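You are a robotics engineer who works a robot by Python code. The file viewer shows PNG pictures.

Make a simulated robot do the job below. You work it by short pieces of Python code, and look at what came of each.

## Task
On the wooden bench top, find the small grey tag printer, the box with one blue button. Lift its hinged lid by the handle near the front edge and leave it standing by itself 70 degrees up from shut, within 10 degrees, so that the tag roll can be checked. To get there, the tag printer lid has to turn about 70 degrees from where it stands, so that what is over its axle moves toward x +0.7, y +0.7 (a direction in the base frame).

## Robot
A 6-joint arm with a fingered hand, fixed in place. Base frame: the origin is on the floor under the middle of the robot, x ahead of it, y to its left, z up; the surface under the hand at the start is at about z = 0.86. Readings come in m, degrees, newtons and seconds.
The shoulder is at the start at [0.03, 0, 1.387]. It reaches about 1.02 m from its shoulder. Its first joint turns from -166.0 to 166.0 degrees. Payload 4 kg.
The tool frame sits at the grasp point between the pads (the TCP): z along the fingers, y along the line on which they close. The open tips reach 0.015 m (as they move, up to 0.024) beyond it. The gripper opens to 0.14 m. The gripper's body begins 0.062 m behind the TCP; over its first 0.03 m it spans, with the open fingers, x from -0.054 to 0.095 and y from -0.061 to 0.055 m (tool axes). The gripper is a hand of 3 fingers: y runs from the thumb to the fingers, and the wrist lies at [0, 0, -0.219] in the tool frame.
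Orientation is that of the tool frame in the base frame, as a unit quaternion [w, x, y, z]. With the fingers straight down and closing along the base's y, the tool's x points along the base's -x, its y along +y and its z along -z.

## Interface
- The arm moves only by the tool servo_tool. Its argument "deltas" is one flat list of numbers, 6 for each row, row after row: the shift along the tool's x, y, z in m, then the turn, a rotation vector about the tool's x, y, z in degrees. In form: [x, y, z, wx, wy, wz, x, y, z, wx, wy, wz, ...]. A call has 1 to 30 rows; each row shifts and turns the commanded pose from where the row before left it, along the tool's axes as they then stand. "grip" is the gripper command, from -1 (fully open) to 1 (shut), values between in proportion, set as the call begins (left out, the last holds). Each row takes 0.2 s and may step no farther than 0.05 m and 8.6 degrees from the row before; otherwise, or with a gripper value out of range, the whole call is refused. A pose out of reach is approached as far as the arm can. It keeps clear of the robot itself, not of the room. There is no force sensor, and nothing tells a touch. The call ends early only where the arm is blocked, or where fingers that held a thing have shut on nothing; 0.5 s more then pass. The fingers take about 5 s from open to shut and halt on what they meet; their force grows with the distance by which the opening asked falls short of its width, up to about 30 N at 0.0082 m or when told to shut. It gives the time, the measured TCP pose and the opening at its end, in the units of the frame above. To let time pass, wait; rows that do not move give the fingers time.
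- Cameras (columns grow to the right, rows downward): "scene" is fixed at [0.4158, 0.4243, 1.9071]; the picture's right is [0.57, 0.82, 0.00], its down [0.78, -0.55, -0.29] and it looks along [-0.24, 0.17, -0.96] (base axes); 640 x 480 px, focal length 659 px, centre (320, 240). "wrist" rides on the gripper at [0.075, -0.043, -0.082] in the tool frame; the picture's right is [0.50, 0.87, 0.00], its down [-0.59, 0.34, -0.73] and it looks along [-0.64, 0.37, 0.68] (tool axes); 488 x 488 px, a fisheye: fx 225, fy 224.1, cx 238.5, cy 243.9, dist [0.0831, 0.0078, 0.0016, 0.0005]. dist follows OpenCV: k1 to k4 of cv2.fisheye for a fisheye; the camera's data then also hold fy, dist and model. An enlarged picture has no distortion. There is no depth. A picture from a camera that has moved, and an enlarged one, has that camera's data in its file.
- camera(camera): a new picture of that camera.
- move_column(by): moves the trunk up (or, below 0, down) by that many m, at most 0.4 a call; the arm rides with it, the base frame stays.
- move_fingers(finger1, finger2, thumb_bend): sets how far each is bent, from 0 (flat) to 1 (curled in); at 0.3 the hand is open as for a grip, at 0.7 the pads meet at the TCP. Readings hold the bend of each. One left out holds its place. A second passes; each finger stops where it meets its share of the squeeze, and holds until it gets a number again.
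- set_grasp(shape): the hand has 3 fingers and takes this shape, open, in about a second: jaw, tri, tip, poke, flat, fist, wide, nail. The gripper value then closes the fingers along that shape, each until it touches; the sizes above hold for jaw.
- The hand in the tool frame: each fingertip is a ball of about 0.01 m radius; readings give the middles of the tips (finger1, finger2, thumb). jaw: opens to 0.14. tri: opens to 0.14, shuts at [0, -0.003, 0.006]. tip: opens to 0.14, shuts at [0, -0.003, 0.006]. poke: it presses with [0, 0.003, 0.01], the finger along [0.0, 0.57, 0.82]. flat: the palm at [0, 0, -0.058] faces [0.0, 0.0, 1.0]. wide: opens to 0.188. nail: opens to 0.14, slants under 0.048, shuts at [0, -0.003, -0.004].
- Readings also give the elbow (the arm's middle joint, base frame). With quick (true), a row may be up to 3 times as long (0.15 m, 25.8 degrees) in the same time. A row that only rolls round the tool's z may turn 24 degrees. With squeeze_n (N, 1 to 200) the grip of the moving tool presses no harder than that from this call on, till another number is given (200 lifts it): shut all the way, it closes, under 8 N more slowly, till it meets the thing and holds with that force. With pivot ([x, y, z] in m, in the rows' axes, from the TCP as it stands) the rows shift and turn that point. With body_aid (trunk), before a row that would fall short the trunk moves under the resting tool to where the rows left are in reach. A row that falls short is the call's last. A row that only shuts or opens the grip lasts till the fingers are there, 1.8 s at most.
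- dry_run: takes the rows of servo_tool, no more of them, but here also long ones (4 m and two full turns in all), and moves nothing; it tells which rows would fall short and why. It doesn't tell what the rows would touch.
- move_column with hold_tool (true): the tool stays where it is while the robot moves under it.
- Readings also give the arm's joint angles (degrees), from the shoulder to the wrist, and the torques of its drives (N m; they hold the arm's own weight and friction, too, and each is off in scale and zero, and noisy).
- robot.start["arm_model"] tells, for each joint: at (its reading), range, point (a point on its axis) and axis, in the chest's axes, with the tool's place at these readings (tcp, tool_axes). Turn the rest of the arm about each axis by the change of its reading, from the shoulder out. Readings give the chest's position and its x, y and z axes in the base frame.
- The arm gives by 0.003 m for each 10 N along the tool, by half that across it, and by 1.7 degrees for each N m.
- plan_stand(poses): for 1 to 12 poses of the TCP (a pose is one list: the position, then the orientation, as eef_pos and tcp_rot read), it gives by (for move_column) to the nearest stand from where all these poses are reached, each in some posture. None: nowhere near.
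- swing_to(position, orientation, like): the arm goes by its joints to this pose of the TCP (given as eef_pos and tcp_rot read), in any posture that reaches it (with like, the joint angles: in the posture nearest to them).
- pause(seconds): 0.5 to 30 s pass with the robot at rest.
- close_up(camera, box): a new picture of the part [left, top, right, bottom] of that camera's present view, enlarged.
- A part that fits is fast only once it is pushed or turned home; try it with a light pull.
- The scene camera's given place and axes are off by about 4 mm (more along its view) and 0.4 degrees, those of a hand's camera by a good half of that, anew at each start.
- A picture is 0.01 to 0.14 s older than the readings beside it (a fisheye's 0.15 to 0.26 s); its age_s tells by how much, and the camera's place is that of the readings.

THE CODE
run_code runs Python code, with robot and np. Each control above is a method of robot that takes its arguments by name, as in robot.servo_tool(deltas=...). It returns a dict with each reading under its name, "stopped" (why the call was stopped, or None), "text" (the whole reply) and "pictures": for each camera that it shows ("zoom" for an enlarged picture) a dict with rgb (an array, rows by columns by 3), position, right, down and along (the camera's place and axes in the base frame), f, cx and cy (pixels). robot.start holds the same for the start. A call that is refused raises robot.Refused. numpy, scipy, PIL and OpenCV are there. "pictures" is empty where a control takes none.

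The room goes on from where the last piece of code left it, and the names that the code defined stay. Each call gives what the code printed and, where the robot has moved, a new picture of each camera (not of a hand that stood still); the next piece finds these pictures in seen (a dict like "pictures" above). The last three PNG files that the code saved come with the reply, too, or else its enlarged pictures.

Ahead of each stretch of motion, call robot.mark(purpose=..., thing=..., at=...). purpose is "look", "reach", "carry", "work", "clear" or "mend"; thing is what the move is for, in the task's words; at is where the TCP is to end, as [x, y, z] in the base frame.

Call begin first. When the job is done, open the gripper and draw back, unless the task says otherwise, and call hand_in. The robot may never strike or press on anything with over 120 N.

Request:
begin()

```text
The code runs in /workdir/runs/start0.
t: 0.0
eef_pos: [0.0751, 0.4051, 1.3523]
tcp_rot: [0.001, 0.0, 1.0, 0.001]
grip_width: 0.1397
shape: jaw
bend: [0.3, 0.3, 0.3]
fingertips: [[0.0706, 0.0396, 0.0065], [-0.0698, 0.0398, 0.0065], [0.0004, -0.0798, 0.0059]]
joint angles: [-83.7, 3.7, 0.0, 122.2, 0.0, 90.0, -6.3]
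joint torques: [0.19, -11.26, 0.52, -10.36, 0.08, 0.07, -0.01]
elbow: [0.0326, 0.0212, 1.7527]
trunk travel left (down, up): [-0.386, 0.204]
chest position: [-0.0003, -0.0003, 1.386]
chest axes: [[1.0, 0.0, 0.0], [0.0, 1.0, -0.0002], [0.0, 0.0002, 1.0]]
at 0 s; pictures: scene, wrist
```

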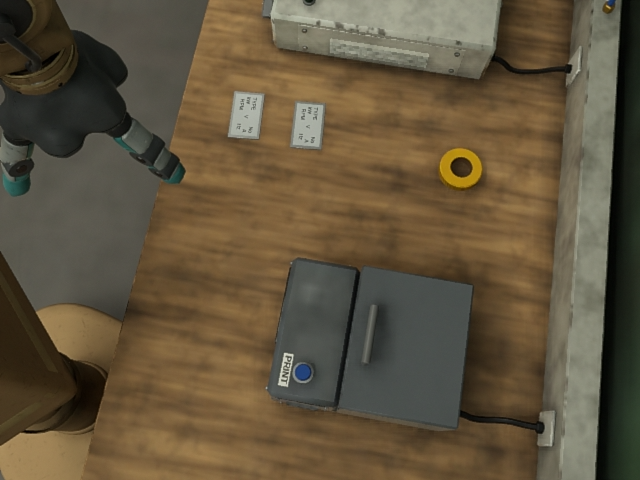

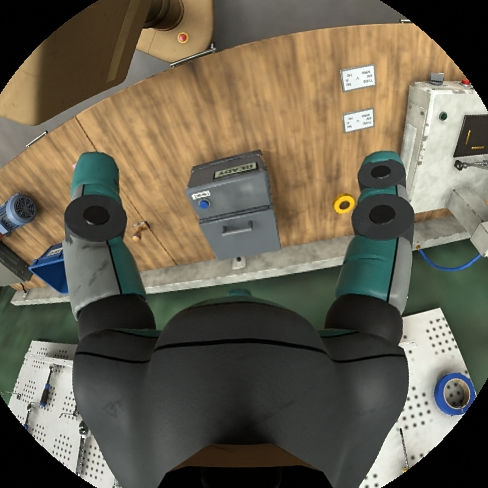

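```python
import pprint
s=robot.start
print({k:v for k,v in s.items() if k not in('pictures','text','arm_model')})
pprint.pprint(s['arm_model'])
for c,p in s['pictures'].items():
    print(c,{k:v for k,v in p.items() if k!='rgb'})
from PIL import Image
z1=robot.close_up(camera='scene',box=[250,230,510,450])
print(z1['text']); 
z2=robot.close_up(camera='wrist',box=[170,140,300,270])
print(z2['text'])
Z1=z1['pictures']['zoom'];Z2=z2['pictures']['zoom']
for p in (Z1,Z2): print({k:v for k,v in p.items() if k!='rgb'},p['rgb'].shape)
```

```text
{'stopped': None, 't': 0.0, 'eef_pos': [0.0751, 0.4051, 1.3523], 'tcp_rot': [0.001, 0.0, 1.0, 0.001], 'grip_width': 0.1397, 'shape': 'jaw', 'bend': [0.3, 0.3, 0.3], 'fingertips': [[0.0706, 0.0396, 0.0065], [-0.0698, 0.0398, 0.0065], [0.0004, -0.0798, 0.0059]], 'joint angles': [-83.7, 3.7, 0.0, 122.2, 0.0, 90.0, -6.3], 'joint torques': [0.19, -11.26, 0.52, -10.36, 0.08, 0.07, -0.01], 'elbow': [0.0326, 0.0212, 1.7527], 'trunk travel left (down, up)': [-0.386, 0.204], 'chest position': [-0.0003, -0.0003, 1.386], 'chest axes': [[1.0, 0.0, 0.0], [0.0, 1.0, -0.0002], [0.0, 0.0002, 1.0]]}
{'at': [-83.66, 3.69, 0.0, 122.21, 0.0, 90.0, -6.34],
 'axis': [[0.0, 0.0002, -1.0],
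          [0.0, 0.0, 0.0],
          [0.0, 0.0, 0.0],
          [0.0, 0.0, 0.0],
          [0.1104, 0.9939, 0.0002],
          [-0.9939, 0.1104, -0.0001],
          [0.0001, 0.0002, -1.0]],
 'point': [[0.0299, -0.0002, -0.1654],
           [0.0299, -0.0003, 0.0002],
           [0.0307, 0.0067, 0.1092],
           [0.0325, 0.023, 0.3635],
           [0.0639, 0.3056, 0.1845],
           [0.075, 0.405, 0.1845],
           [0.075, 0.405, 0.1195]],
 'range': [[-164.0, 164.0],
           [-52.0, 84.0],
           [0.0, 0.0],
           [28.0, 167.0],
           [-164.0, 164.0],
           [-115.0, 115.0],
           [-172.0, 172.0]],
 'slides': [False, False, False, False, False, False, False],
 'tcp': [0.075, 0.405, -0.0346],
 'tool_axes': [[-1.0, 0.0, -0.0001],
               [0.0, 1.0, 0.0002],
               [0.0001, 0.0002, -1.0]]}
scene {'position': array([0.4158, 0.4243, 1.9071]), 'right': array([0.5722, 0.8201, 0.    ]), 'down': array([ 0.7847, -0.5475, -0.2908]), 'along': array([-0.2385,  0.1664, -0.9568]), 'f': 659.4, 'cx': 320.0, 'cy': 240.0, 'age_s': 0.114}
wrist {'position': array([1.2000e-03, 3.6300e-01, 1.4343e+00]), 'right': array([-4.993e-01,  8.664e-01,  3.000e-04]), 'down': array([0.5888, 0.339 , 0.7337]), 'along': array([ 0.6356,  0.3666, -0.6794]), 'f': 225.0, 'cx': 238.5, 'cy': 243.9, 'fy': 224.1, 'dist': array([0.0831, 0.0078, 0.0016, 0.0005]), 'model': 'fisheye', 'age_s': 0.205}
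2.18 times; it has an f, cx and cy of its own
3.47 times; it has an f, cx and cy of its own
{'position': array([0.4158, 0.4243, 1.9071]), 'right': array([0.5722, 0.8201, 0.    ]), 'down': array([ 0.7847, -0.5475, -0.2908]), 'along': array([-0.2385,  0.1664, -0.9568]), 'f': 1438.7, 'cx': 189.1, 'cy': 21.8, 'age_s': 0.114} (480, 640, 3)
{'position': array([1.2000e-03, 3.6300e-01, 1.4343e+00]), 'right': array([-4.993e-01,  8.664e-01,  3.000e-04]), 'down': array([0.5888, 0.339 , 0.7337]), 'along': array([ 0.6356,  0.3666, -0.6794]), 'f': 781.8, 'cx': 257.5, 'cy': 393.4, 'age_s': 0.205} (488, 488, 3)
at 0 s; pictures: 002_zoom.png, 003_zoom.png
```

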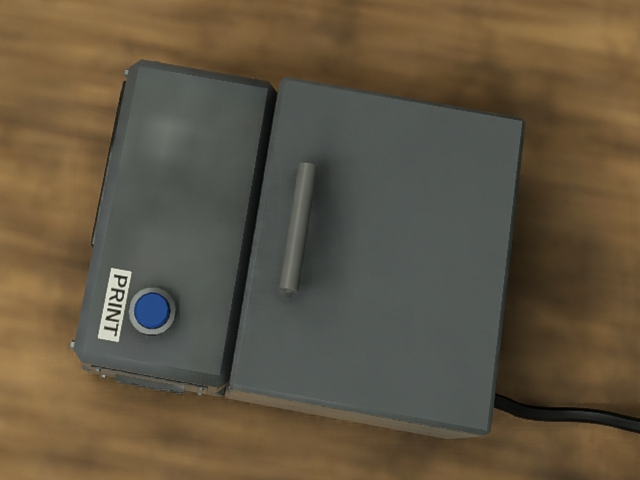

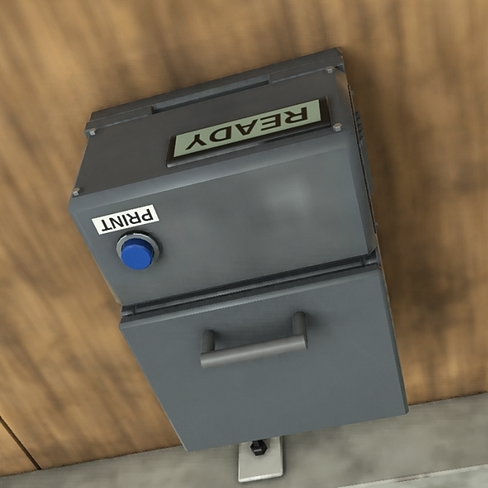

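```python
Z3=robot.close_up(camera='scene',box=[320,290,440,380])['pictures']['zoom']
Z4=robot.close_up(camera='wrist',box=[195,190,285,280])['pictures']['zoom']
Z5=robot.close_up(camera='scene',box=[320,330,480,450])['pictures']['zoom']
for n,p in (('a',Z3),('b',Z4),('c',Z5)):
    im=Image.fromarray(p['rgb']); im=im.resize((im.width*2,im.height*2),Image.BICUBIC); im.save(n+'.png')
    print({k:v for k,v in p.items() if k!='rgb'})
```

```text
{'position': array([0.4158, 0.4243, 1.9071]), 'right': array([0.5722, 0.8201, 0.    ]), 'down': array([ 0.7847, -0.5475, -0.2908]), 'along': array([-0.2385,  0.1664, -0.9568]), 'f': 3516.8, 'cx': 0.0, 'cy': -266.7, 'age_s': 0.114}
{'position': array([1.2000e-03, 3.6300e-01, 1.4343e+00]), 'right': array([-4.993e-01,  8.664e-01,  3.000e-04]), 'down': array([0.5888, 0.339 , 0.7337]), 'along': array([ 0.6356,  0.3666, -0.6794]), 'f': 1187.7, 'cx': 235.6, 'cy': 293.0, 'age_s': 0.205}
{'position': array([0.4158, 0.4243, 1.9071]), 'right': array([0.5722, 0.8201, 0.    ]), 'down': array([ 0.7847, -0.5475, -0.2908]), 'along': array([-0.2385,  0.1664, -0.9568]), 'f': 2637.6, 'cx': 0.0, 'cy': -360.0, 'age_s': 0.114}
at 0 s; pictures: a.png, b.png, c.png
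```

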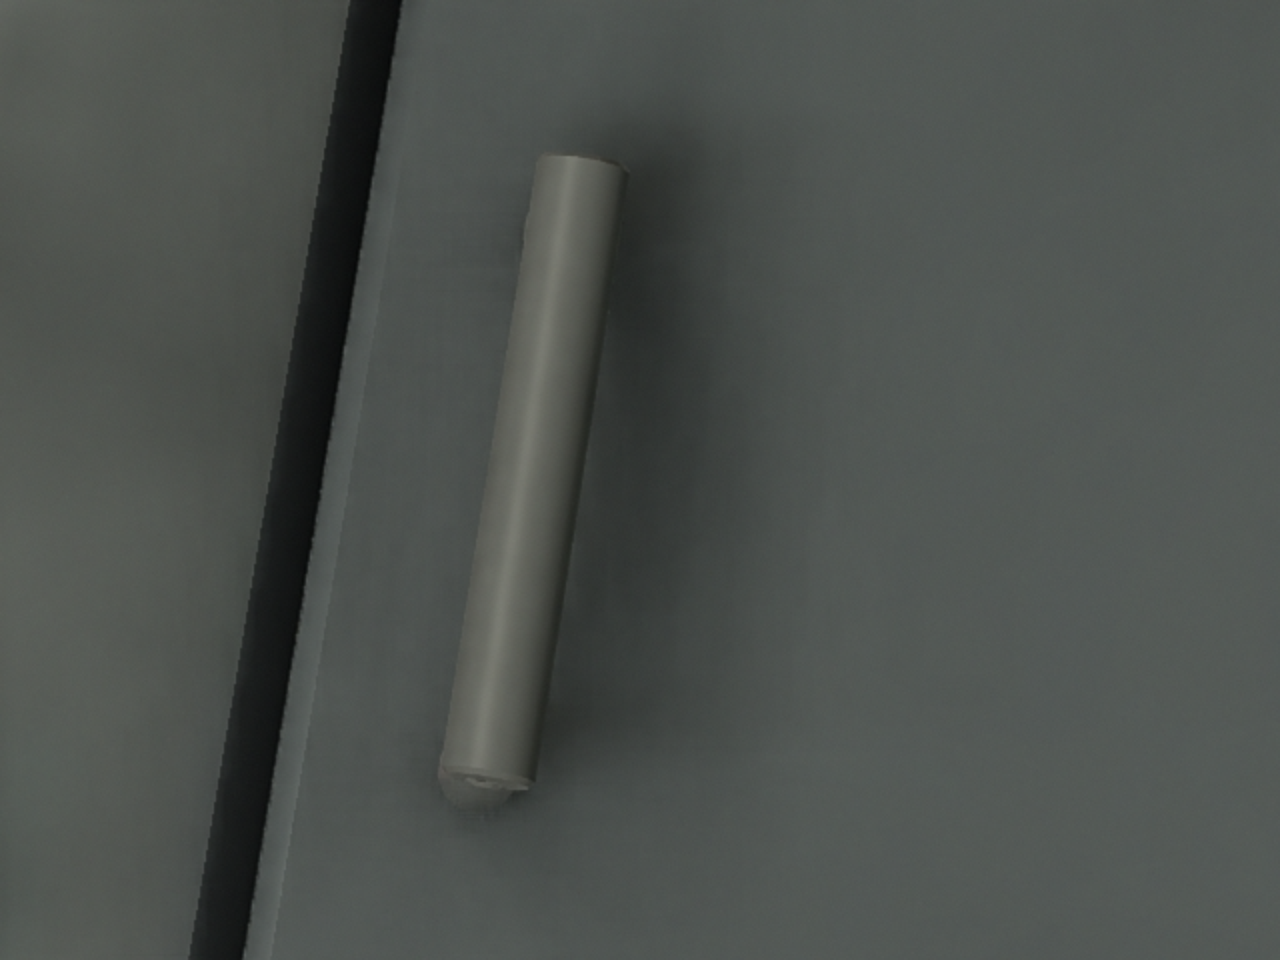

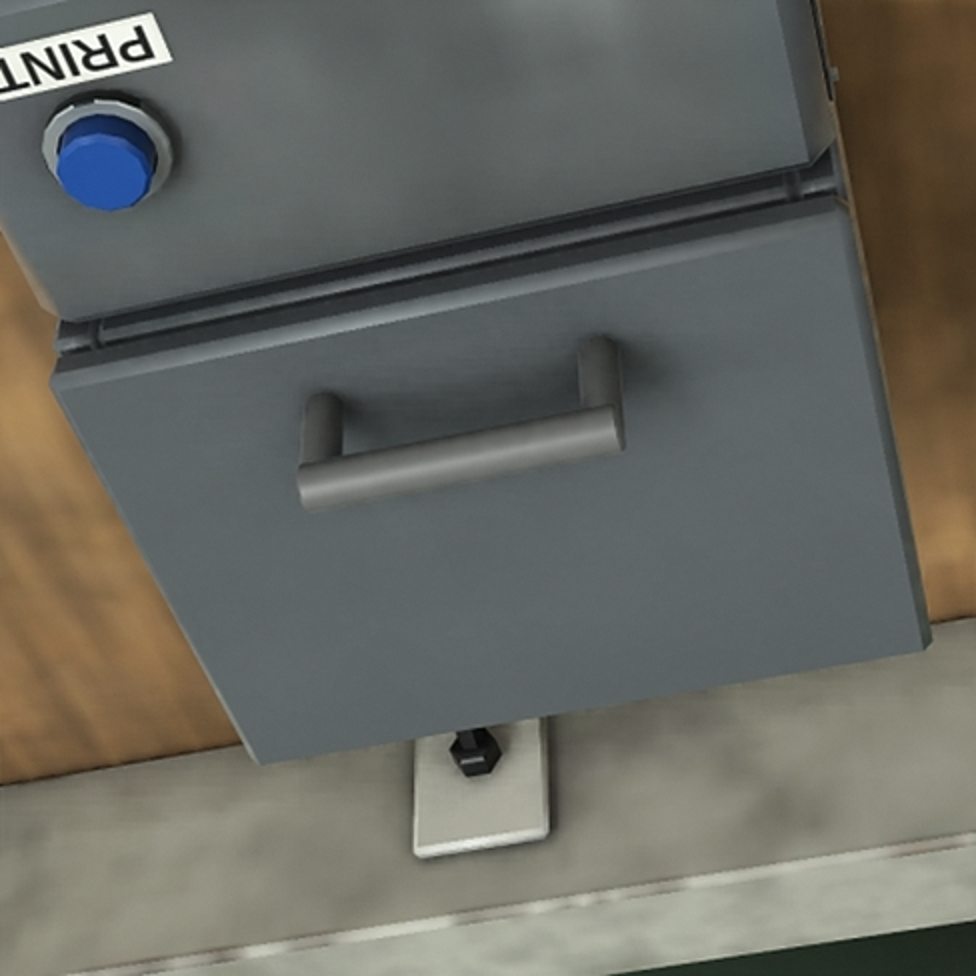

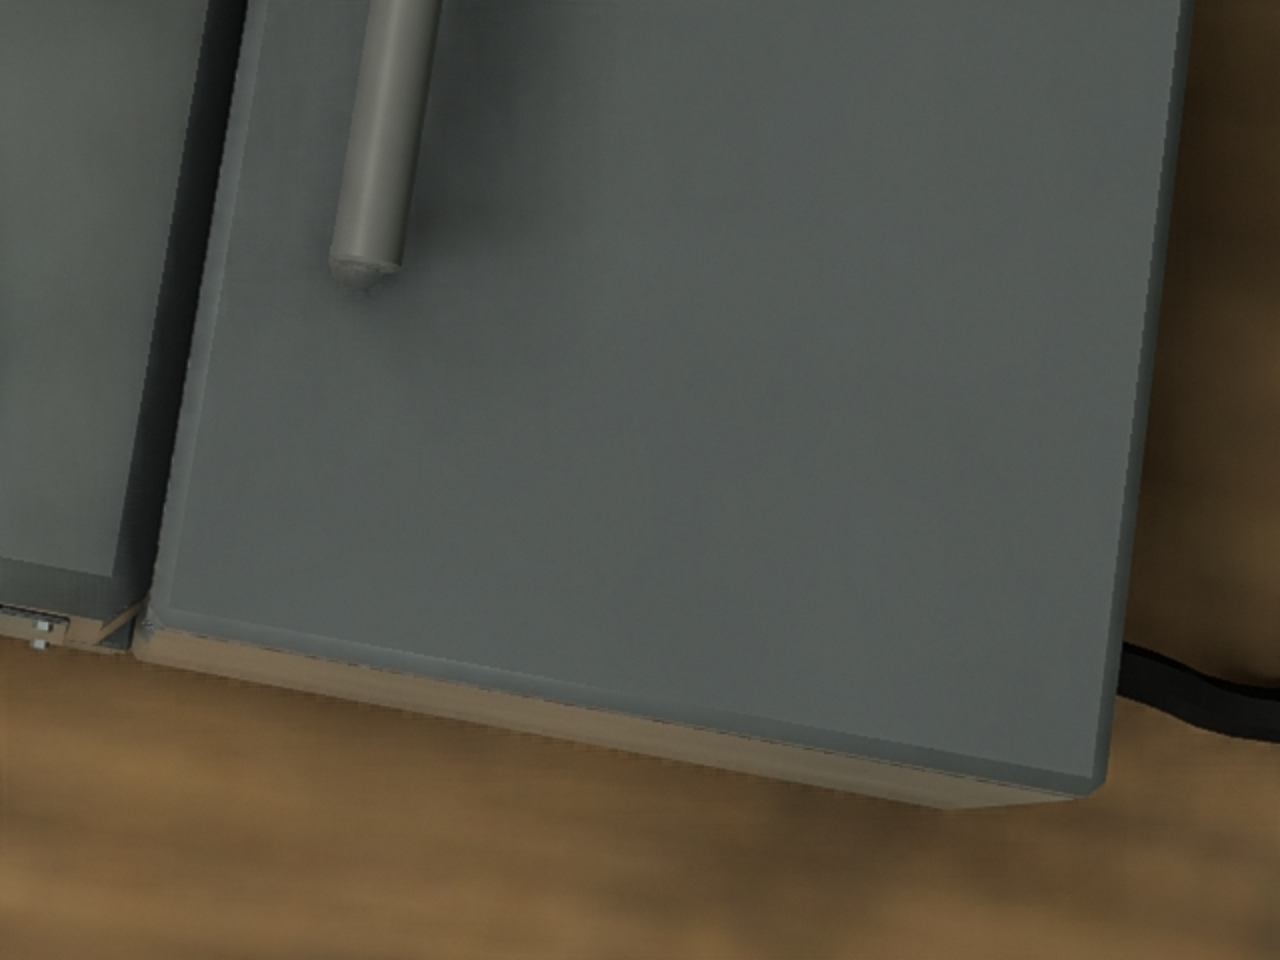

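```python
def ray(p,u,v):
    d=p['along']+p['right']*(u-p['cx'])/p['f']+p['down']*(v-p['cy'])/p.get('fy',p['f'])
    return np.array(p['position']),d/np.linalg.norm(d)
def tri(*rs):
    A=np.zeros((3,3));b=np.zeros(3)
    for o,d in rs:
        M=np.eye(3)-np.outer(d,d);A+=M;b+=M@o
    x=np.linalg.solve(A,b)
    return x,[np.linalg.norm(np.cross(x-o,d)) for o,d in rs]
def onz(r,z):
    o,d=r;return o+d*(z-o[2])/d[2]
def proj(p,x):
    r=np.array(x)-p['position'];z=r@p['along']
    return np.array([p['cx']+p['f']*(r@p['right'])/z,p['cy']+p.get('fy',p['f'])*(r@p['down'])/z])
np.set_printoptions(precision=4,suppress=True)
P={}
for n,a,b in [('f_btn',ray(Z5,170/2,608/2),(64,388)),('f_oth',ray(Z1,285,81),(836,215)),('b_oth',ray(Z1,522,121),(922,648)),('b_btn',ray(Z5,1092/2,776/2),(260,764)),
  ('btn',ray(Z1,151,310),(104,172)),('h_oth',ray(Z3,582/2,163/2),(620,428)),('h_btn',ray(Z3,487/2,778/2),(302,488))]:
    x,e=tri(a,ray(Z4,b[0]/2,b[1]/2));P[n]=x;print(n,x,np.array(e))
for a,b in (('f_btn','f_oth'),('b_btn','b_oth'),('f_btn','b_btn'),('f_oth','b_oth'),('h_btn','h_oth')):
    d=P[b]-P[a];print(a,b,np.linalg.norm(d),np.degrees(np.arctan2(d[1],d[0])))
```

```text
f_btn [0.3958 0.4736 0.9997] [0.0008 0.0008]
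f_oth [0.2583 0.61   0.9968] [0.0009 0.0009]
b_oth [0.3678 0.7197 0.999 ] [0.0007 0.0007]
b_btn [0.5053 0.5823 0.9996] [0. 0.]
btn [0.3295 0.456  1.    ] [0.0004 0.0004]
h_oth [0.3149 0.5843 1.03  ] [0.0002 0.0002]
h_btn [0.3702 0.5292 1.0294] [0.0002 0.0002]
f_btn f_oth 0.19375136800259232 135.21802124319194
b_btn b_oth 0.19439342113446575 135.02037149793946
f_btn b_btn 0.15429028435786346 44.786000867061325
f_oth b_oth 0.15497293607714727 45.032203411199276
h_btn h_oth 0.07809826835690323 135.09463173871032
at 0 s; pictures: none, as the robot has not moved
```

```python
from scipy.spatial.transform import Rotation as Rot, Slerp
U=np.array([1,1,0])/2**.5; V=np.array([-1,1,0])/2**.5; Zb=np.array([0,0,1.])
def uvz(x): return np.array([x@U,x@V,x[2]])
def xyz(u,v,z): return u*U+v*V+z*Zb
for k in P: print(k,uvz(P[k]))
def q2R(q): return Rot.from_quat([q[1],q[2],q[3],q[0]])
def R2q(R): q=R.as_quat(); return [q[3],q[0],q[1],q[2]]
R0=Rot.from_matrix(np.column_stack([V,U,-Zb]))
def Rt(t): return Rot.from_rotvec(V*np.radians(t))*R0   # t>0: wrist leans toward +U
print(Rt(10).apply([0,0,-1])@U)
BAR=(P['h_oth']+P['h_btn'])/2
HINGE=xyz(0.770,BAR@V,0.990)
BT=np.array([0,-0.0053,0.006])   # bar in the tool frame
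def bar_at(a): return HINGE+Rot.from_rotvec(V*np.radians(a)).apply(BAR-HINGE)
def pose(a,t): R=Rt(t); return bar_at(a)-R.apply(BT),R
def rows(cur,poses):
    out=[];p,R=cur
    for p2,R2 in poses:
        out+=list(R.inv().apply(p2-p))+list(np.degrees((R.inv()*R2).as_rotvec()));p,R=p2,R2
    return [float(x) for x in out]
cur=(np.array(s['eef_pos']),q2R(s['tcp_rot']))
for tend in (0,4,8,15):
    pg,Rg=pose(0,-20)
    ps=[(pg-Rg.apply([0,0,0.07]),Rg),(pg,Rg)]+[pose(a,-20+(tend+20)*a/70) for a in range(10,71,10)]
    r=robot.dry_run(deltas=rows(cur,ps));print(tend,r['text'])
# wall
sc=s['pictures']['scene']
print('wall foot',uvz(onz(ray(sc,548,300),0.86)))
Z6=robot.close_up(camera='scene',box=[0,40,200,220])['pictures']['zoom']
Z7=robot.close_up(camera='wrist',box=[245,185,295,235])['pictures']['zoom']
```

```text
f_btn [0.6147 0.055  0.9997]
f_oth [0.614  0.2487 0.9968]
b_oth [0.7689 0.2488 0.999 ]
b_btn [0.769  0.0544 0.9996]
btn [0.5554 0.0894 1.    ]
h_oth [0.6359 0.1905 1.03  ]
h_btn [0.636  0.1124 1.0294]
0.17364817766693033
0 would fall short: row 1, 2, 3, 4, 5, 6, 7, 8, 9 (row 1: the arm would meet the robot's body; short by 0.32 m and 41.0 degrees; another posture of the arm reaches the last pose; with body_aid the robot looks for a place from which the rows are in reach)
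fingertips at the last pose, as now bent (base frame): [[0.413, 0.727, 1.128], [0.512, 0.628, 1.128], [0.378, 0.592, 1.128]]
4 would fall short: row 1, 2, 3, 4, 5, 6, 7, 8, 9 (row 1: the arm would meet the robot's body; short by 0.32 m and 41.0 degrees; another posture of the arm reaches the last pose; with body_aid the robot looks for a place from which the rows are in reach)
fingertips at the last pose, as now bent (base frame): [[0.413, 0.727, 1.125], [0.512, 0.628, 1.125], [0.378, 0.593, 1.134]]
8 would fall short: row 1, 2, 3, 4, 5, 6, 7, 8, 9 (row 1: the arm would meet the robot's body; short by 0.32 m and 41.0 degrees; the last pose is in reach with the trunk moved by -0.05 m; with body_aid the robot looks for a place from which the rows are in reach)
fingertips at the last pose, as now bent (base frame): [[0.413, 0.726, 1.122], [0.512, 0.627, 1.122], [0.379, 0.593, 1.139]]
15 would fall short: row 1, 2, 3, 4, 5, 6, 7, 8, 9 (row 1: the arm would meet the robot's body; short by 0.32 m and 41.0 degrees; no clear posture reaches the last pose from here; it does with the tool turned by [29.0, -1.0, -6.0] degrees about the base axes; with body_aid the robot looks for a place from which the rows are in reach)
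fingertips at the last pose, as now bent (base frame): [[0.412, 0.726, 1.116], [0.511, 0.627, 1.116], [0.38, 0.594, 1.148]]
wall foot [0.9185 0.2842 0.86  ]
at 0 s; pictures: scene, wrist, 011_zoom.png, 012_zoom.png
```

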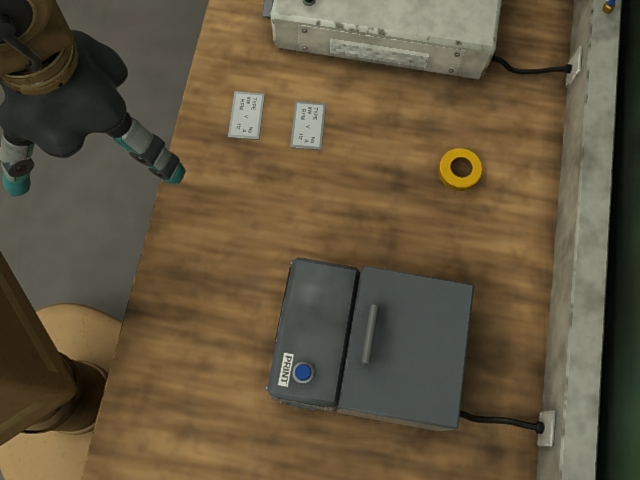

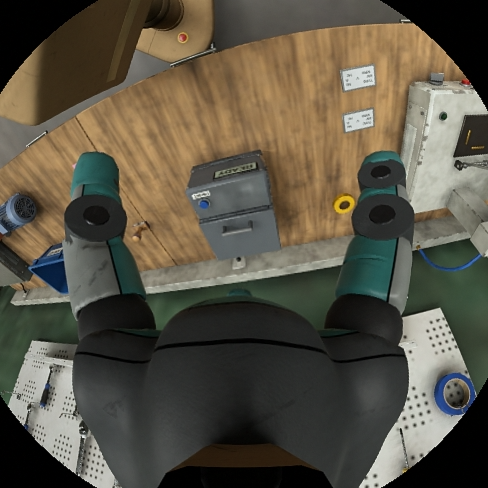

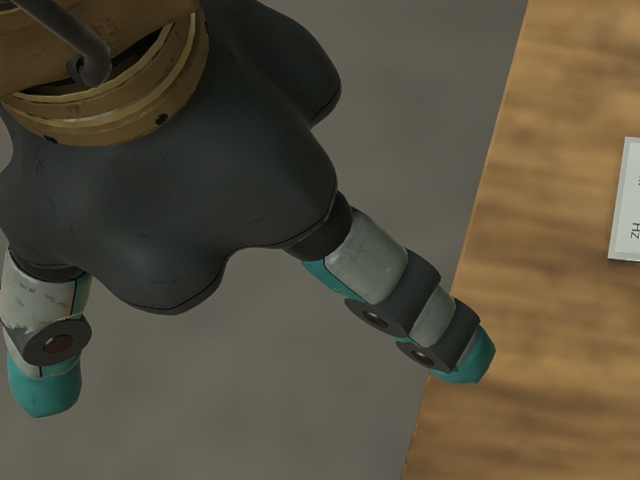

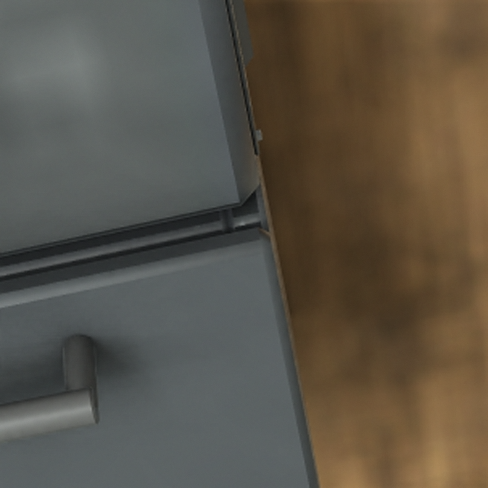

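```python
def dr(ps,c=None):
    r=robot.dry_run(deltas=rows(c or cur,ps));return r['text'].split('\n')[0]
p0,Rs=cur
pg,Rg=pose(0,-20);pp=pg-Rg.apply([0,0,0.07])
print(r.keys())
print('shift only',dr([(pp,Rs)]))
print('yaw only',dr([(p0,R0)]))
print('shift+yaw',dr([(pp,R0)]))
print('shift+yaw, then tilt',dr([(pp,R0),(pp,Rg)]))
print('tilt',dr([(p0,Rg)]))
sl=Slerp([0,1],Rot.concatenate([Rs,Rg]))
print('fine',dr([(p0+(pp-p0)*k,sl(k)) for k in np.linspace(0,1,17)[1:]]))
```

```text
dict_keys(['stopped', 'text', 'would fall short', 'fingertips at the last pose, as now bent (base frame)', 'pictures'])
shift only would fall short: row 1 (row 1: the arm would meet the robot's body; short by 0.34 m and 0.0 degrees; another posture of the arm reaches the last pose; with body_aid the robot looks for a place from which the rows are in reach)
yaw only every row is in reach
shift+yaw would fall short: row 1 (row 1: the arm would meet the robot's body; short by 0.34 m and 40.0 degrees; another posture of the arm reaches the last pose; with body_aid the robot looks for a place from which the rows are in reach)
shift+yaw, then tilt would fall short: row 1, 2 (row 1: the arm would meet the robot's body; short by 0.34 m and 40.0 degrees; another posture of the arm reaches the last pose; with body_aid the robot looks for a place from which the rows are in reach)
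tilt would fall short: row 1 (row 1: the arm would meet the robot's body; short by 0.0 m and 38.0 degrees; no clear posture reaches the last pose from here; it does with the tool turned by [0.0, 15.0, 4.0] degrees about the base axes; with body_aid the robot looks for a place from which the rows are in reach)
fine would fall short: row 3, 4, 5, 6, 7, 8, 9, 10, 11, 12, 13, 14, 15, 16 (row 3: the arm would meet the robot's body; short by 0.01 m and 1.0 degrees; another posture of the arm reaches the last pose; with body_aid the robot looks for a place from which the rows are in reach)
at 0 s; pictures: scene, wrist
```

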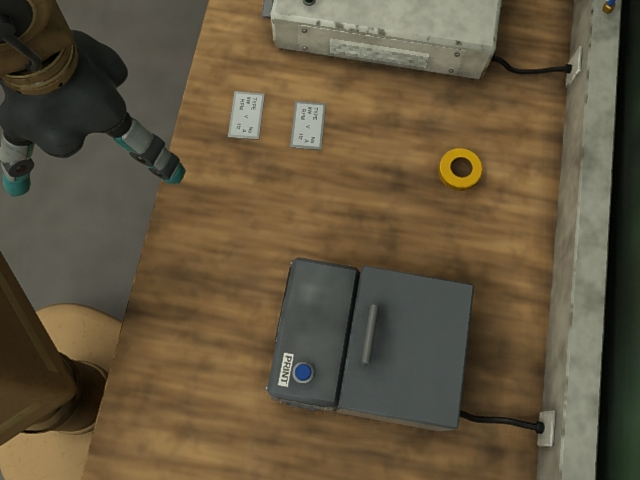

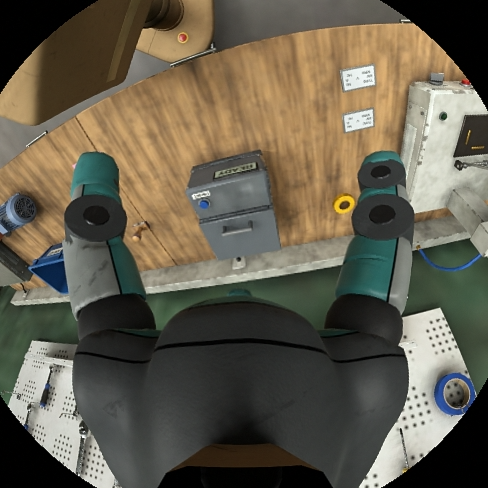

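```python
def drs(ps,c=None):
    t=dr(ps,c);return t.replace('; with body_aid the robot looks for a place from which the rows are in reach','')
for d in ([.3,0,0],[-.3,0,0],[0,.25,0],[0,-.1,0],[0,0,-.3],[0,0,.15],[.25,.14,0],[.2,.2,-.1],[0,.2,-.2],[0.03,.25,-.25]):
    print(d,drs([(p0+np.array(d),Rs)]))
print(robot.plan_stand(poses=[list(map(float,list(p)+R2q(R))) for p,R in [(pp,Rg),(pg,Rg),pose(35,-8),pose(70,4)]])['text'])
```

```text
[0.3, 0, 0] every row is in reach
[-0.3, 0, 0] would fall short: row 1 (row 1: the arm would meet the robot's body; short by 0.293 m and 0.0 degrees; the last pose is in reach with the trunk moved by -0.15 m)
[0, 0.25, 0] would fall short: row 1 (row 1: the arm would meet the robot's body; short by 0.229 m and 0.0 degrees; the last pose is in reach with the trunk moved by 0.1 m)
[0, -0.1, 0] every row is in reach
[0, 0, -0.3] would fall short: row 1 (row 1: the arm would meet the robot's body; short by 0.218 m and 0.0 degrees; the last pose is in reach with the trunk moved by -0.25 m)
[0, 0, 0.15] would fall short: row 1 (row 1: the arm would meet the robot's body; short by 0.109 m and 0.0 degrees; the last pose is in reach with the trunk moved by 0.15 m)
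[0.25, 0.14, 0] would fall short: row 1 (row 1: the arm would meet the robot's body; short by 0.26 m and 0.0 degrees; another posture of the arm reaches the last pose)
[0.2, 0.2, -0.1] would fall short: row 1 (row 1: the arm would meet the robot's body; short by 0.275 m and 0.0 degrees; another posture of the arm reaches the last pose)
[0, 0.2, -0.2] would fall short: row 1 (row 1: the arm would meet the robot's body; short by 0.25 m and 0.0 degrees; another posture of the arm reaches the last pose)
[0.03, 0.25, -0.25] would fall short: row 1 (row 1: the arm would meet the robot's body; short by 0.323 m and 0.0 degrees; another posture of the arm reaches the last pose)
by: None
at 0 s; pictures: scene, wrist
```

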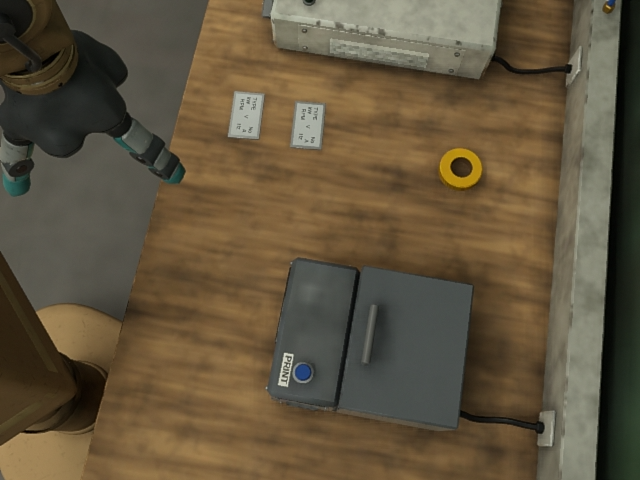

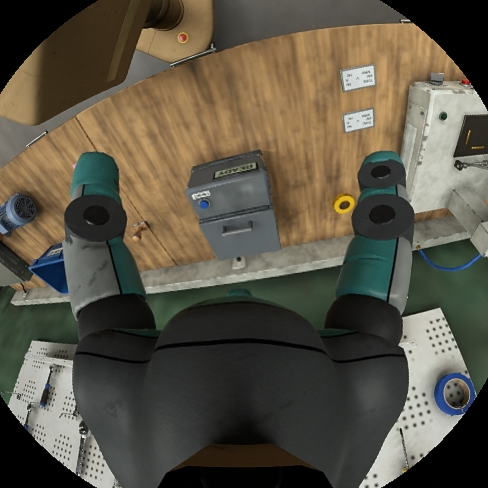

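```python
def PL(ps): return robot.plan_stand(poses=[list(map(float,list(p)+R2q(R))) for p,R in ps])['text']
for n,ps in (('pre',[(pp,Rg)]),('g',[(pg,Rg)]),('35',[pose(35,-8)]),('70,-4',[pose(70,-4)]),('70,0',[pose(70,0)]),('70,4',[pose(70,4)]),('70,8',[pose(70,8)])):
    print(n,PL(ps))
def bez(pts,k):
    pts=[np.array(p) for p in pts]
    while len(pts)>1: pts=[a+(b-a)*k for a,b in zip(pts[:-1],pts[1:])]
    return pts[0]
for c1 in ([0.12,0,0],[0.15,0,-0.03],[0.2,0,-0.02]):
    ap=[(bez([p0,p0+np.array(c1),pp-Rg.apply([0,0,0.1]),pp],k),sl(k)) for k in np.linspace(0,1,17)[1:]]
    for tend in (0,4,8):
        print(c1,tend,drs(ap+[(pg,Rg)]+[pose(a,-20+(tend+20)*a/70) for a in range(10,71,10)]))
```

```text
pre by: 0.0
g by: 0.0
35 by: 0.0
70,-4 by: 0.0
70,0 by: None
70,4 by: None
70,8 by: None
[0.12, 0, 0] 0 would fall short: row 7, 8, 9, 10, 11, 12, 13, 14, 15, 16, 17, 18, 19, 20, 21, 22, 23, 24 (row 7: the arm would meet the robot's body; short by 0.003 m and 0.0 degrees; another posture of the arm reaches the last pose)
[0.12, 0, 0] 4 would fall short: row 7, 8, 9, 10, 11, 12, 13, 14, 15, 16, 17, 18, 19, 20, 21, 22, 23, 24 (row 7: the arm would meet the robot's body; short by 0.003 m and 0.0 degrees; another posture of the arm reaches the last pose)
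[0.12, 0, 0] 8 would fall short: row 7, 8, 9, 10, 11, 12, 13, 14, 15, 16, 17, 18, 19, 20, 21, 22, 23, 24 (row 7: the arm would meet the robot's body; short by 0.003 m and 0.0 degrees; the last pose is in reach with the trunk moved by -0.05 m)
[0.15, 0, -0.03] 0 would fall short: row 7, 8, 9, 10, 11, 12, 13, 14, 15, 16, 17, 18, 19, 20, 21, 22, 23, 24 (row 7: the arm would meet the robot's body; short by 0.019 m and 2.0 degrees; another posture of the arm reaches the last pose)
[0.15, 0, -0.03] 4 would fall short: row 7, 8, 9, 10, 11, 12, 13, 14, 15, 16, 17, 18, 19, 20, 21, 22, 23, 24 (row 7: the arm would meet the robot's body; short by 0.019 m and 2.0 degrees; another posture of the arm reaches the last pose)
[0.15, 0, -0.03] 8 would fall short: row 7, 8, 9, 10, 11, 12, 13, 14, 15, 16, 17, 18, 19, 20, 21, 22, 23, 24 (row 7: the arm would meet the robot's body; short by 0.019 m and 2.0 degrees; the last pose is in reach with the trunk moved by -0.05 m)
[0.2, 0, -0.02] 0 would fall short: row 7, 8, 9, 10, 11, 12, 13, 14, 15, 16, 17, 18, 19, 20, 21, 22, 23, 24 (row 7: the arm would meet the robot's body; short by 0.025 m and 3.0 degrees; another posture of the arm reaches the last pose)
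[0.2, 0, -0.02] 4 would fall short: row 7, 8, 9, 10, 11, 12, 13, 14, 15, 16, 17, 18, 19, 20, 21, 22, 23, 24 (row 7: the arm would meet the robot's body; short by 0.025 m and 3.0 degrees; another posture of the arm reaches the last pose)
[0.2, 0, -0.02] 8 would fall short: row 7, 8, 9, 10, 11, 12, 13, 14, 15, 16, 17, 18, 19, 20, 21, 22, 23, 24 (row 7: the arm would meet the robot's body; short by 0.025 m and 3.0 degrees; the last pose is in reach with the trunk moved by -0.05 m)
at 0 s; pictures: scene, wrist
```

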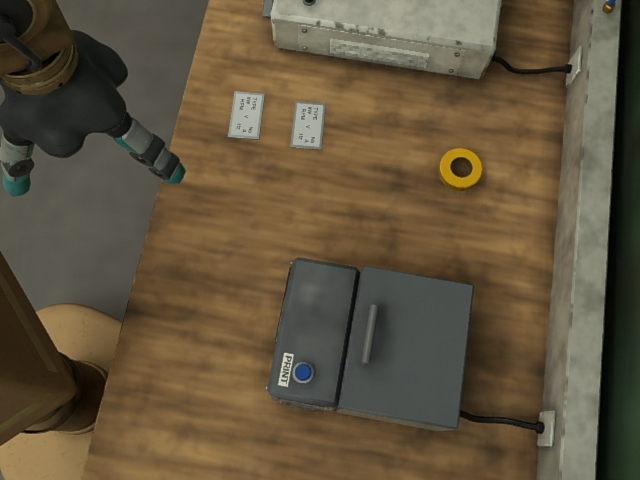

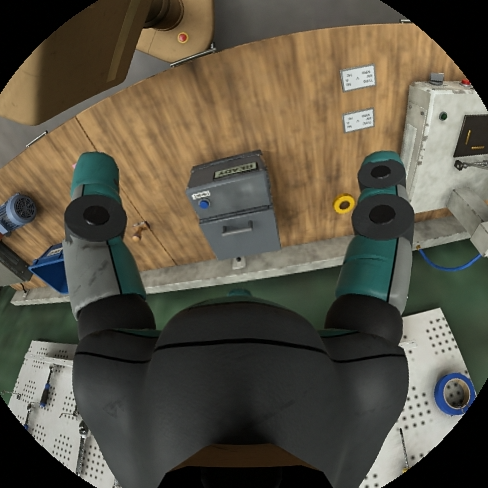

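```python
import re,time
L1=np.hypot(0.0234,0.3633);L2=np.hypot(np.hypot(0.0314,0.2826),0.179)
def ik(p,R,zc=1.3865):
    W=p-R.apply([0,0,0.219]);d=W[:2]-[0.03,0]
    j1=-np.degrees(np.arctan2(d[1],d[0]));rho=np.linalg.norm(d)-0.1;h=W[2]-zc;D=np.hypot(rho,h)
    if D>L1+L2: return np.array([j1,np.nan,np.nan])
    b=np.arctan2(rho,h);j2=b-np.arccos((L1**2+D*D-L2**2)/(2*L1*D));j4=b+np.arccos((L2**2+D*D-L1**2)/(2*L2*D))
    return np.array([j1,np.degrees(j2),np.degrees(j4)])
def fk(j,R,zc=1.3865):
    a,b,c=np.radians(j);rho=L1*np.sin(b)+L2*np.sin(c)+0.1
    return np.array([0.03+rho*np.cos(-a),rho*np.sin(-a),zc+L1*np.cos(b)+L2*np.cos(c)])+R.apply([0,0,0.219])
print(ik(p0,Rs),ik(pp,Rg),ik(pg,Rg),ik(*pose(35,-8)),ik(*pose(70,-4)),ik(*pose(70,0)),ik(*pose(70,4)))
for d,sh in (([-.3,0,0],.293),([0,.25,0],.229),([0,0,-.3],.218),([0,0,.15],.109),([.25,.14,0],.26),([.2,.2,-.1],.275),([0,.2,-.2],.25),([.3,0,0],0)):
    d=np.array(d);n=np.linalg.norm(d);print(d,ik(p0+d*(n-sh)/n,Rs))
for k in (5,6): print(ik(*ap[k]))
j0=ik(p0,Rs)
def jpath(js,n=6):
    out=[];a=j0
    for b,m in js:
        b=np.array(b,float);out+=[a+(b-a)*k for k in np.linspace(0,1,m+1)[1:]];a=b
    return out
def probe(js):
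    jp=jpath(js);t=dr([(fk(j,Rs),Rs) for j in jp])
    m=re.search(r'\(row (\d+): ([^;]*);',t)
    return (jp[int(m.group(1))-1],m.group(2)) if m else t
t0=time.time()
for j1 in (-80,-75,-70,-65,-60,-55,-50,-45,-40):
    print(j1,probe([([j1,3.7,122.2],5),([j1,70,140],25)]))
print(time.time()-t0)
```

```text
[-83.7018   3.5437 122.1025] [-63.4094  52.9002 152.2542] [-62.6488  63.8261 154.8434] [-60.1972  61.5985 134.7827] [-58.311   72.0996 115.3788] [-58.0403  75.5496 111.4335] [-57.7805  80.0302 106.5802]
[-0.3  0.   0. ] [-84.6828   3.4361 122.1109]
[0.   0.25 0.  ] [-84.0102   6.6693 121.7474]
[ 0.   0.  -0.3] [-83.7018  13.3718 138.4337]
[0.   0.   0.15] [-83.7018   0.1402 114.2977]
[0.25 0.14 0.  ] [-80.7773   5.9425 121.8492]
[ 0.2  0.2 -0.1] [-81.7182   7.1241 123.3633]
[ 0.   0.2 -0.2] [-84.0411   9.2575 126.0517]
[0.3 0.  0. ] [-49.578   21.4244 117.2992]
[-65.3478  17.704  132.485 ]
[-64.2336  21.2819 134.7422]
-80 (array([-80.   ,   9.004, 123.624]), "the arm would meet the robot's body")
-75 (array([-75.   ,  11.656, 124.336]), "the arm would meet the robot's body")
-70 (array([-70.   ,  19.612, 126.472]), "the arm would meet the robot's body")
-65 (array([-65.   ,  19.612, 126.472]), "the arm would meet the robot's body")
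-60 every row is in reach
-55 every row is in reach
-50 every row is in reach
-45 every row is in reach
-40 every row is in reach
1.4433951377868652
at 0 s; pictures: scene, wrist
```

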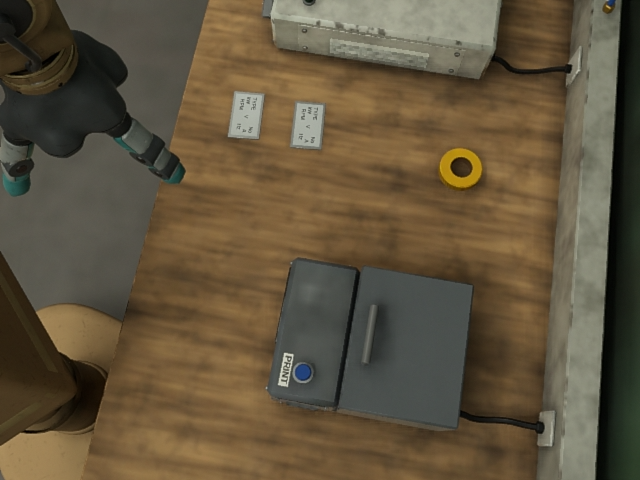

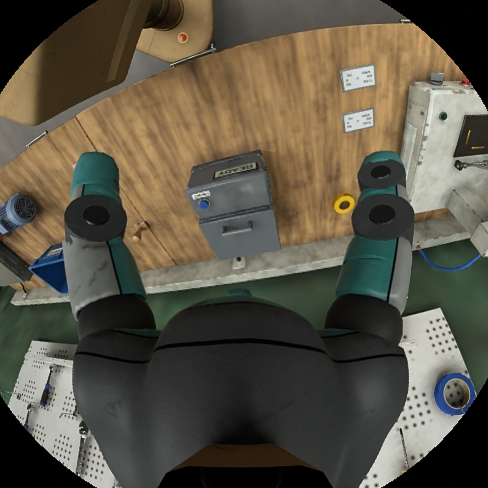

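```python
for j2,j4 in ((10,126),(15,130),(20,133),(25,136),(30,139),(35,142),(40,145),(50,150)):
    print(j2,probe([([-56,3.7,122.2],4),([-56,j2,j4],6),([-76,j2,j4],20)]))
for c1,c2 in (([0.22,0,-0.02],[0.03,-0.03,0]),([0.25,0,-0.02],[0.03,-0.02,0]),([0.25,-0.02,-0.02],[0.04,-0.03,0])):
    ap=[(bez([p0,p0+np.array(c1),pp-Rg.apply([0,0,0.1])+c2,pp],k),sl(k)) for k in np.linspace(0,1,17)[1:]]
    print(np.array([ik(*x) for x in ap])[:,:2].T.round(1))
    for tend in (0,3,5,7):
        pe,Re=pose(70,tend)
        print(c1,tend,drs(ap+[(pg,Rg)]+[pose(a,-20+(tend+20)*a/70) for a in range(10,71,10)]+[(pe+[0,0,0.06],Re)]))
```

```text
10 every row is in reach
15 (array([-75.,  15., 130.]), "the arm would meet the robot's body")
20 (array([-62.,  20., 133.]), "the arm would meet the robot's body")
25 (array([-61.,  25., 136.]), "the arm would meet the robot's body")
30 (array([-70.,  30., 139.]), "the arm would meet the robot's body")
35 every row is in reach
40 every row is in reach
50 every row is in reach
[[-78.5 -74.  -70.2 -67.2 -64.8 -63.  -61.7 -60.9 -60.4 -60.2 -60.3 -60.6
  -61.1 -61.8 -62.5 -63.4]
 [  4.4   6.1   8.4  11.2  14.4  17.7  21.2  24.8  28.5  32.1  35.8  39.4
   42.9  46.4  49.7  52.9]]
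[0.22, 0, -0.02] 0 would fall short: row 6, 7, 8, 9, 10, 11, 12, 13, 14, 15, 16, 17, 18, 19, 20, 21, 22, 23, 24, 25 (row 6: the arm would meet the robot's body; short by 0.003 m and 0.0 degrees; another posture of the arm reaches the last pose)
[0.22, 0, -0.02] 3 would fall short: row 6, 7, 8, 9, 10, 11, 12, 13, 14, 15, 16, 17, 18, 19, 20, 21, 22, 23, 24, 25 (row 6: the arm would meet the robot's body; short by 0.003 m and 0.0 degrees; another posture of the arm reaches the last pose)
[0.22, 0, -0.02] 5 would fall short: row 6, 7, 8, 9, 10, 11, 12, 13, 14, 15, 16, 17, 18, 19, 20, 21, 22, 23, 24, 25 (row 6: the arm would meet the robot's body; short by 0.003 m and 0.0 degrees; another posture of the arm reaches the last pose)
[0.22, 0, -0.02] 7 would fall short: row 6, 7, 8, 9, 10, 11, 12, 13, 14, 15, 16, 17, 18, 19, 20, 21, 22, 23, 24, 25 (row 6: the arm would meet the robot's body; short by 0.003 m and 0.0 degrees; another posture of the arm reaches the last pose)
[[-77.8 -72.9 -68.9 -65.8 -63.4 -61.7 -60.6 -59.9 -59.7 -59.7 -60.  -60.4
  -61.1 -61.8 -62.6 -63.4]
 [  4.6   6.5   9.1  12.1  15.4  18.8  22.3  25.8  29.4  32.9  36.5  39.9
   43.3  46.7  49.9  52.9]]
[0.25, 0, -0.02] 0 would fall short: row 6, 7, 8, 9, 10, 11, 12, 13, 14, 15, 16, 17, 18, 19, 20, 21, 22, 23, 24, 25 (row 6: the arm would meet the robot's body; short by 0.013 m and 1.0 degrees; another posture of the arm reaches the last pose)
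[0.25, 0, -0.02] 3 would fall short: row 6, 7, 8, 9, 10, 11, 12, 13, 14, 15, 16, 17, 18, 19, 20, 21, 22, 23, 24, 25 (row 6: the arm would meet the robot's body; short by 0.013 m and 1.0 degrees; another posture of the arm reaches the last pose)
[0.25, 0, -0.02] 5 would fall short: row 6, 7, 8, 9, 10, 11, 12, 13, 14, 15, 16, 17, 18, 19, 20, 21, 22, 23, 24, 25 (row 6: the arm would meet the robot's body; short by 0.013 m and 1.0 degrees; another posture of the arm reaches the last pose)
[0.25, 0, -0.02] 7 would fall short: row 6, 7, 8, 9, 10, 11, 12, 13, 14, 15, 16, 17, 18, 19, 20, 21, 22, 23, 24, 25 (row 6: the arm would meet the robot's body; short by 0.013 m and 1.0 degrees; another posture of the arm reaches the last pose)
[[-77.7 -72.5 -68.4 -65.1 -62.6 -60.8 -59.6 -58.9 -58.6 -58.7 -59.1 -59.7
  -60.4 -61.3 -62.3 -63.4]
 [  4.1   5.7   8.   11.   14.2  17.7  21.3  24.9  28.6  32.3  36.   39.6
   43.1  46.5  49.8  52.9]]
[0.25, -0.02, -0.02] 0 every row is in reach
[0.25, -0.02, -0.02] 3 every row is in reach
[0.25, -0.02, -0.02] 5 every row is in reach
[0.25, -0.02, -0.02] 7 every row is in reach
at 0 s; pictures: scene, wrist
```

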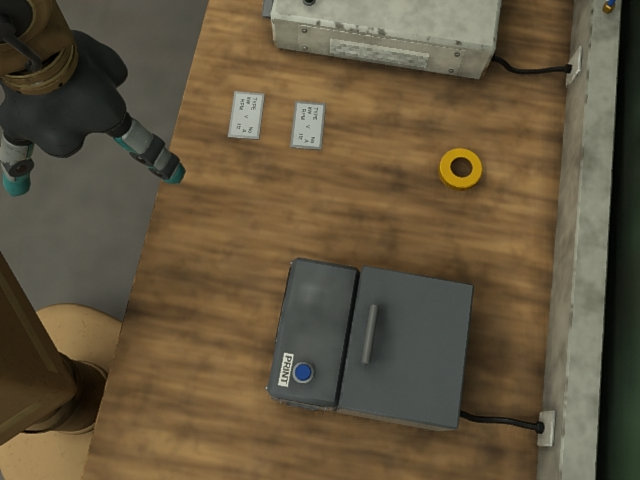

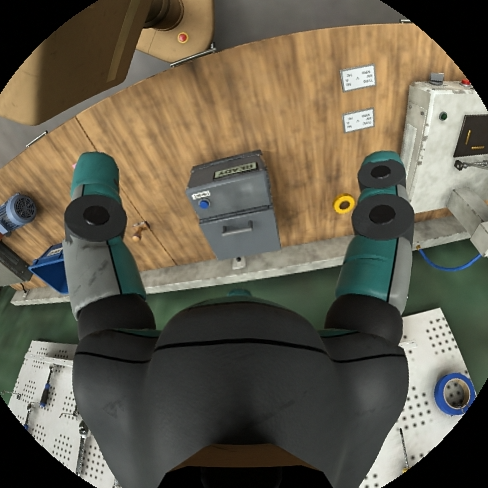

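```python
def ease(n,w=0.6):
    k=np.linspace(0,1,n+1)[1:];return (1-w)*k+w*(3*k*k-2*k**3)
ap=[(bez([p0,p0+np.array([0.27,-0.03,-0.03]),pp-Rg.apply([0,0,0.09])+[0.04,-0.03,0],pp],k),sl(min(k,1))) for k in ease(17)]
t=drs(ap);print(t)
rw=rows(cur,ap);print(np.linalg.norm(np.reshape(rw,(-1,6))[:,:3],axis=1))
if t.startswith('every'):
    robot.mark(purpose='reach',thing='tag printer lid handle',at=[float(x) for x in pg])
    r=robot.servo_tool(deltas=rw,grip=0.3)
    print(r['text']);print(pp,R2q(Rg))
    cur=(pp,Rg)
```

```text
every row is in reach
[0.0235 0.0301 0.034  0.0355 0.0353 0.0341 0.0326 0.0312 0.0301 0.029
 0.0277 0.0259 0.0234 0.0203 0.0168 0.013  0.0091]
t: 3.9
eef_pos: [0.3274, 0.5428, 1.1009]
tcp_rot: [0.064, 0.376, 0.911, 0.159]
grip_width: 0.0497
shape: jaw
bend: [0.56, 0.56, 0.56]
fingertips: [[0.0301, 0.0166, 0.005], [-0.0303, 0.0173, 0.0045], [0.0003, -0.035, 0.0061]]
joint angles: [-63.3, 53.1, 0.0, 152.2, -6.1, 71.3, 19.2]
joint torques: [-0.12, -23.52, 0.53, -7.18, 0.07, -0.32, -0.06]
elbow: [0.1595, 0.2581, 1.6043]
joints allow a turn about the tool's z of: [150.0, -190.0]
trunk travel left (down, up): [-0.386, 0.204]
chest position: [0.0, -0.0002, 1.386]
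chest axes: [[1.0, 0.0, -0.0003], [0.0, 1.0, -0.0003], [0.0003, 0.0003, 1.0]]
[0.3277 0.5419 1.1029] [np.float64(0.06645228065352383), np.float64(0.37686961114246337), np.float64(0.9098437264664095), np.float64(0.16042999720436046)]
at 4 s; pictures: scene, wrist
```

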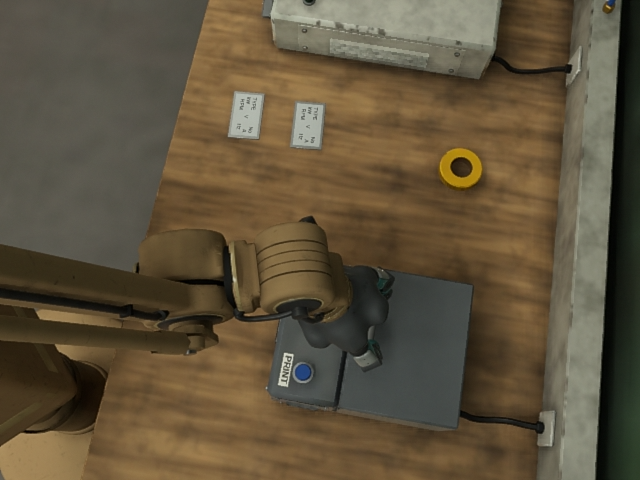

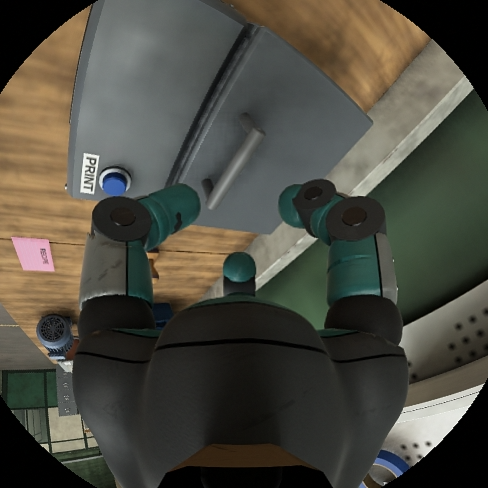

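```python
import cv2
r1=r;W1=seen['wrist']
def fray(p,u,v):
    K=np.array([[p['f'],0,p['cx']],[0,p['fy'],p['cy']],[0,0,1]])
    x=(u-p['cx'])/p['f'];y=(v-p['cy'])/p['fy'];td=np.hypot(x,y);k=p['dist'];th=td
    for i in range(30): th=td/(1+k[0]*th**2+k[1]*th**4+k[2]*th**6+k[3]*th**8)
    d=p['along']*np.cos(th)+(p['right']*x+p['down']*y)/td*np.sin(th)
    return np.array(p['position']),d/np.linalg.norm(d)
def totool(rr,ry):
    R=q2R(rr['tcp_rot']);return R.inv().apply(ry[0]-np.array(rr['eef_pos'])),R.inv().apply(ry[1])
def onplane(ry,n,c): o,d=ry;n=np.array(n);return o+d*(c-o@n)/(d@n)
for nm,rr,pic,px in (('start knuckle',s,s['pictures']['wrist'],(96,215)),('now knuckle',r1,W1,(123,217)),('knuckle rim',r1,W1,(93,217)),('rim2',r1,W1,(122,197))):
    print(nm,onplane(totool(rr,fray(pic,*px)),[1,0,0],0.011))
print('tip',onplane(totool(r1,fray(W1,180,203)),[1,0,0],0.0),'base',onplane(totool(r1,fray(W1,116,320)),[1,0,0],0.0))
n1=np.array([0.5,-0.866,0]);e1=np.array([.866,.5,0])
for px,c in (((357,217),.011),((314,191),.010),((298,205),0)):
    x=onplane(totool(r1,fray(W1,*px)),n1,c);print('finger',x,x@e1)
Z8=robot.close_up(camera='wrist',box=[170,95,300,225])['pictures']['zoom']
Z9=robot.close_up(camera='wrist',box=[220,0,400,180])['pictures']['zoom']
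Z10=robot.close_up(camera='wrist',box=[60,140,260,340])['pictures']['zoom']
def sv(n,p,pts=(),k=2):
    im=cv2.resize(np.ascontiguousarray(p['rgb']),None,fx=k,fy=k,interpolation=cv2.INTER_CUBIC)
    for x in pts:
        u,v=proj(p,x)*k
        if abs(u)<5000 and abs(v)<5000: cv2.circle(im,(int(round(u)),int(round(v))),3,(255,0,0),-1)
    Image.fromarray(im).save(n+'.png')
sv('a',Z8,P.values());sv('b',Z9,P.values());sv('c',Z10)
```

```text
start knuckle [ 0.011  -0.0626 -0.0276]
now knuckle [ 0.011  -0.0546 -0.0246]
knuckle rim [ 0.011  -0.064  -0.0296]
rim2 [ 0.011  -0.0587 -0.0148]
tip [ 0.     -0.0348  0.0088] base [ 0.     -0.0449 -0.0574]
finger [ 0.0534  0.0181 -0.025 ] 0.055290446788942016
finger [ 0.0436  0.0136 -0.0001] 0.04456689268899476
finger [0.03   0.0173 0.0071] 0.03465404130798545
at 4 s; pictures: a.png, b.png, c.png
```

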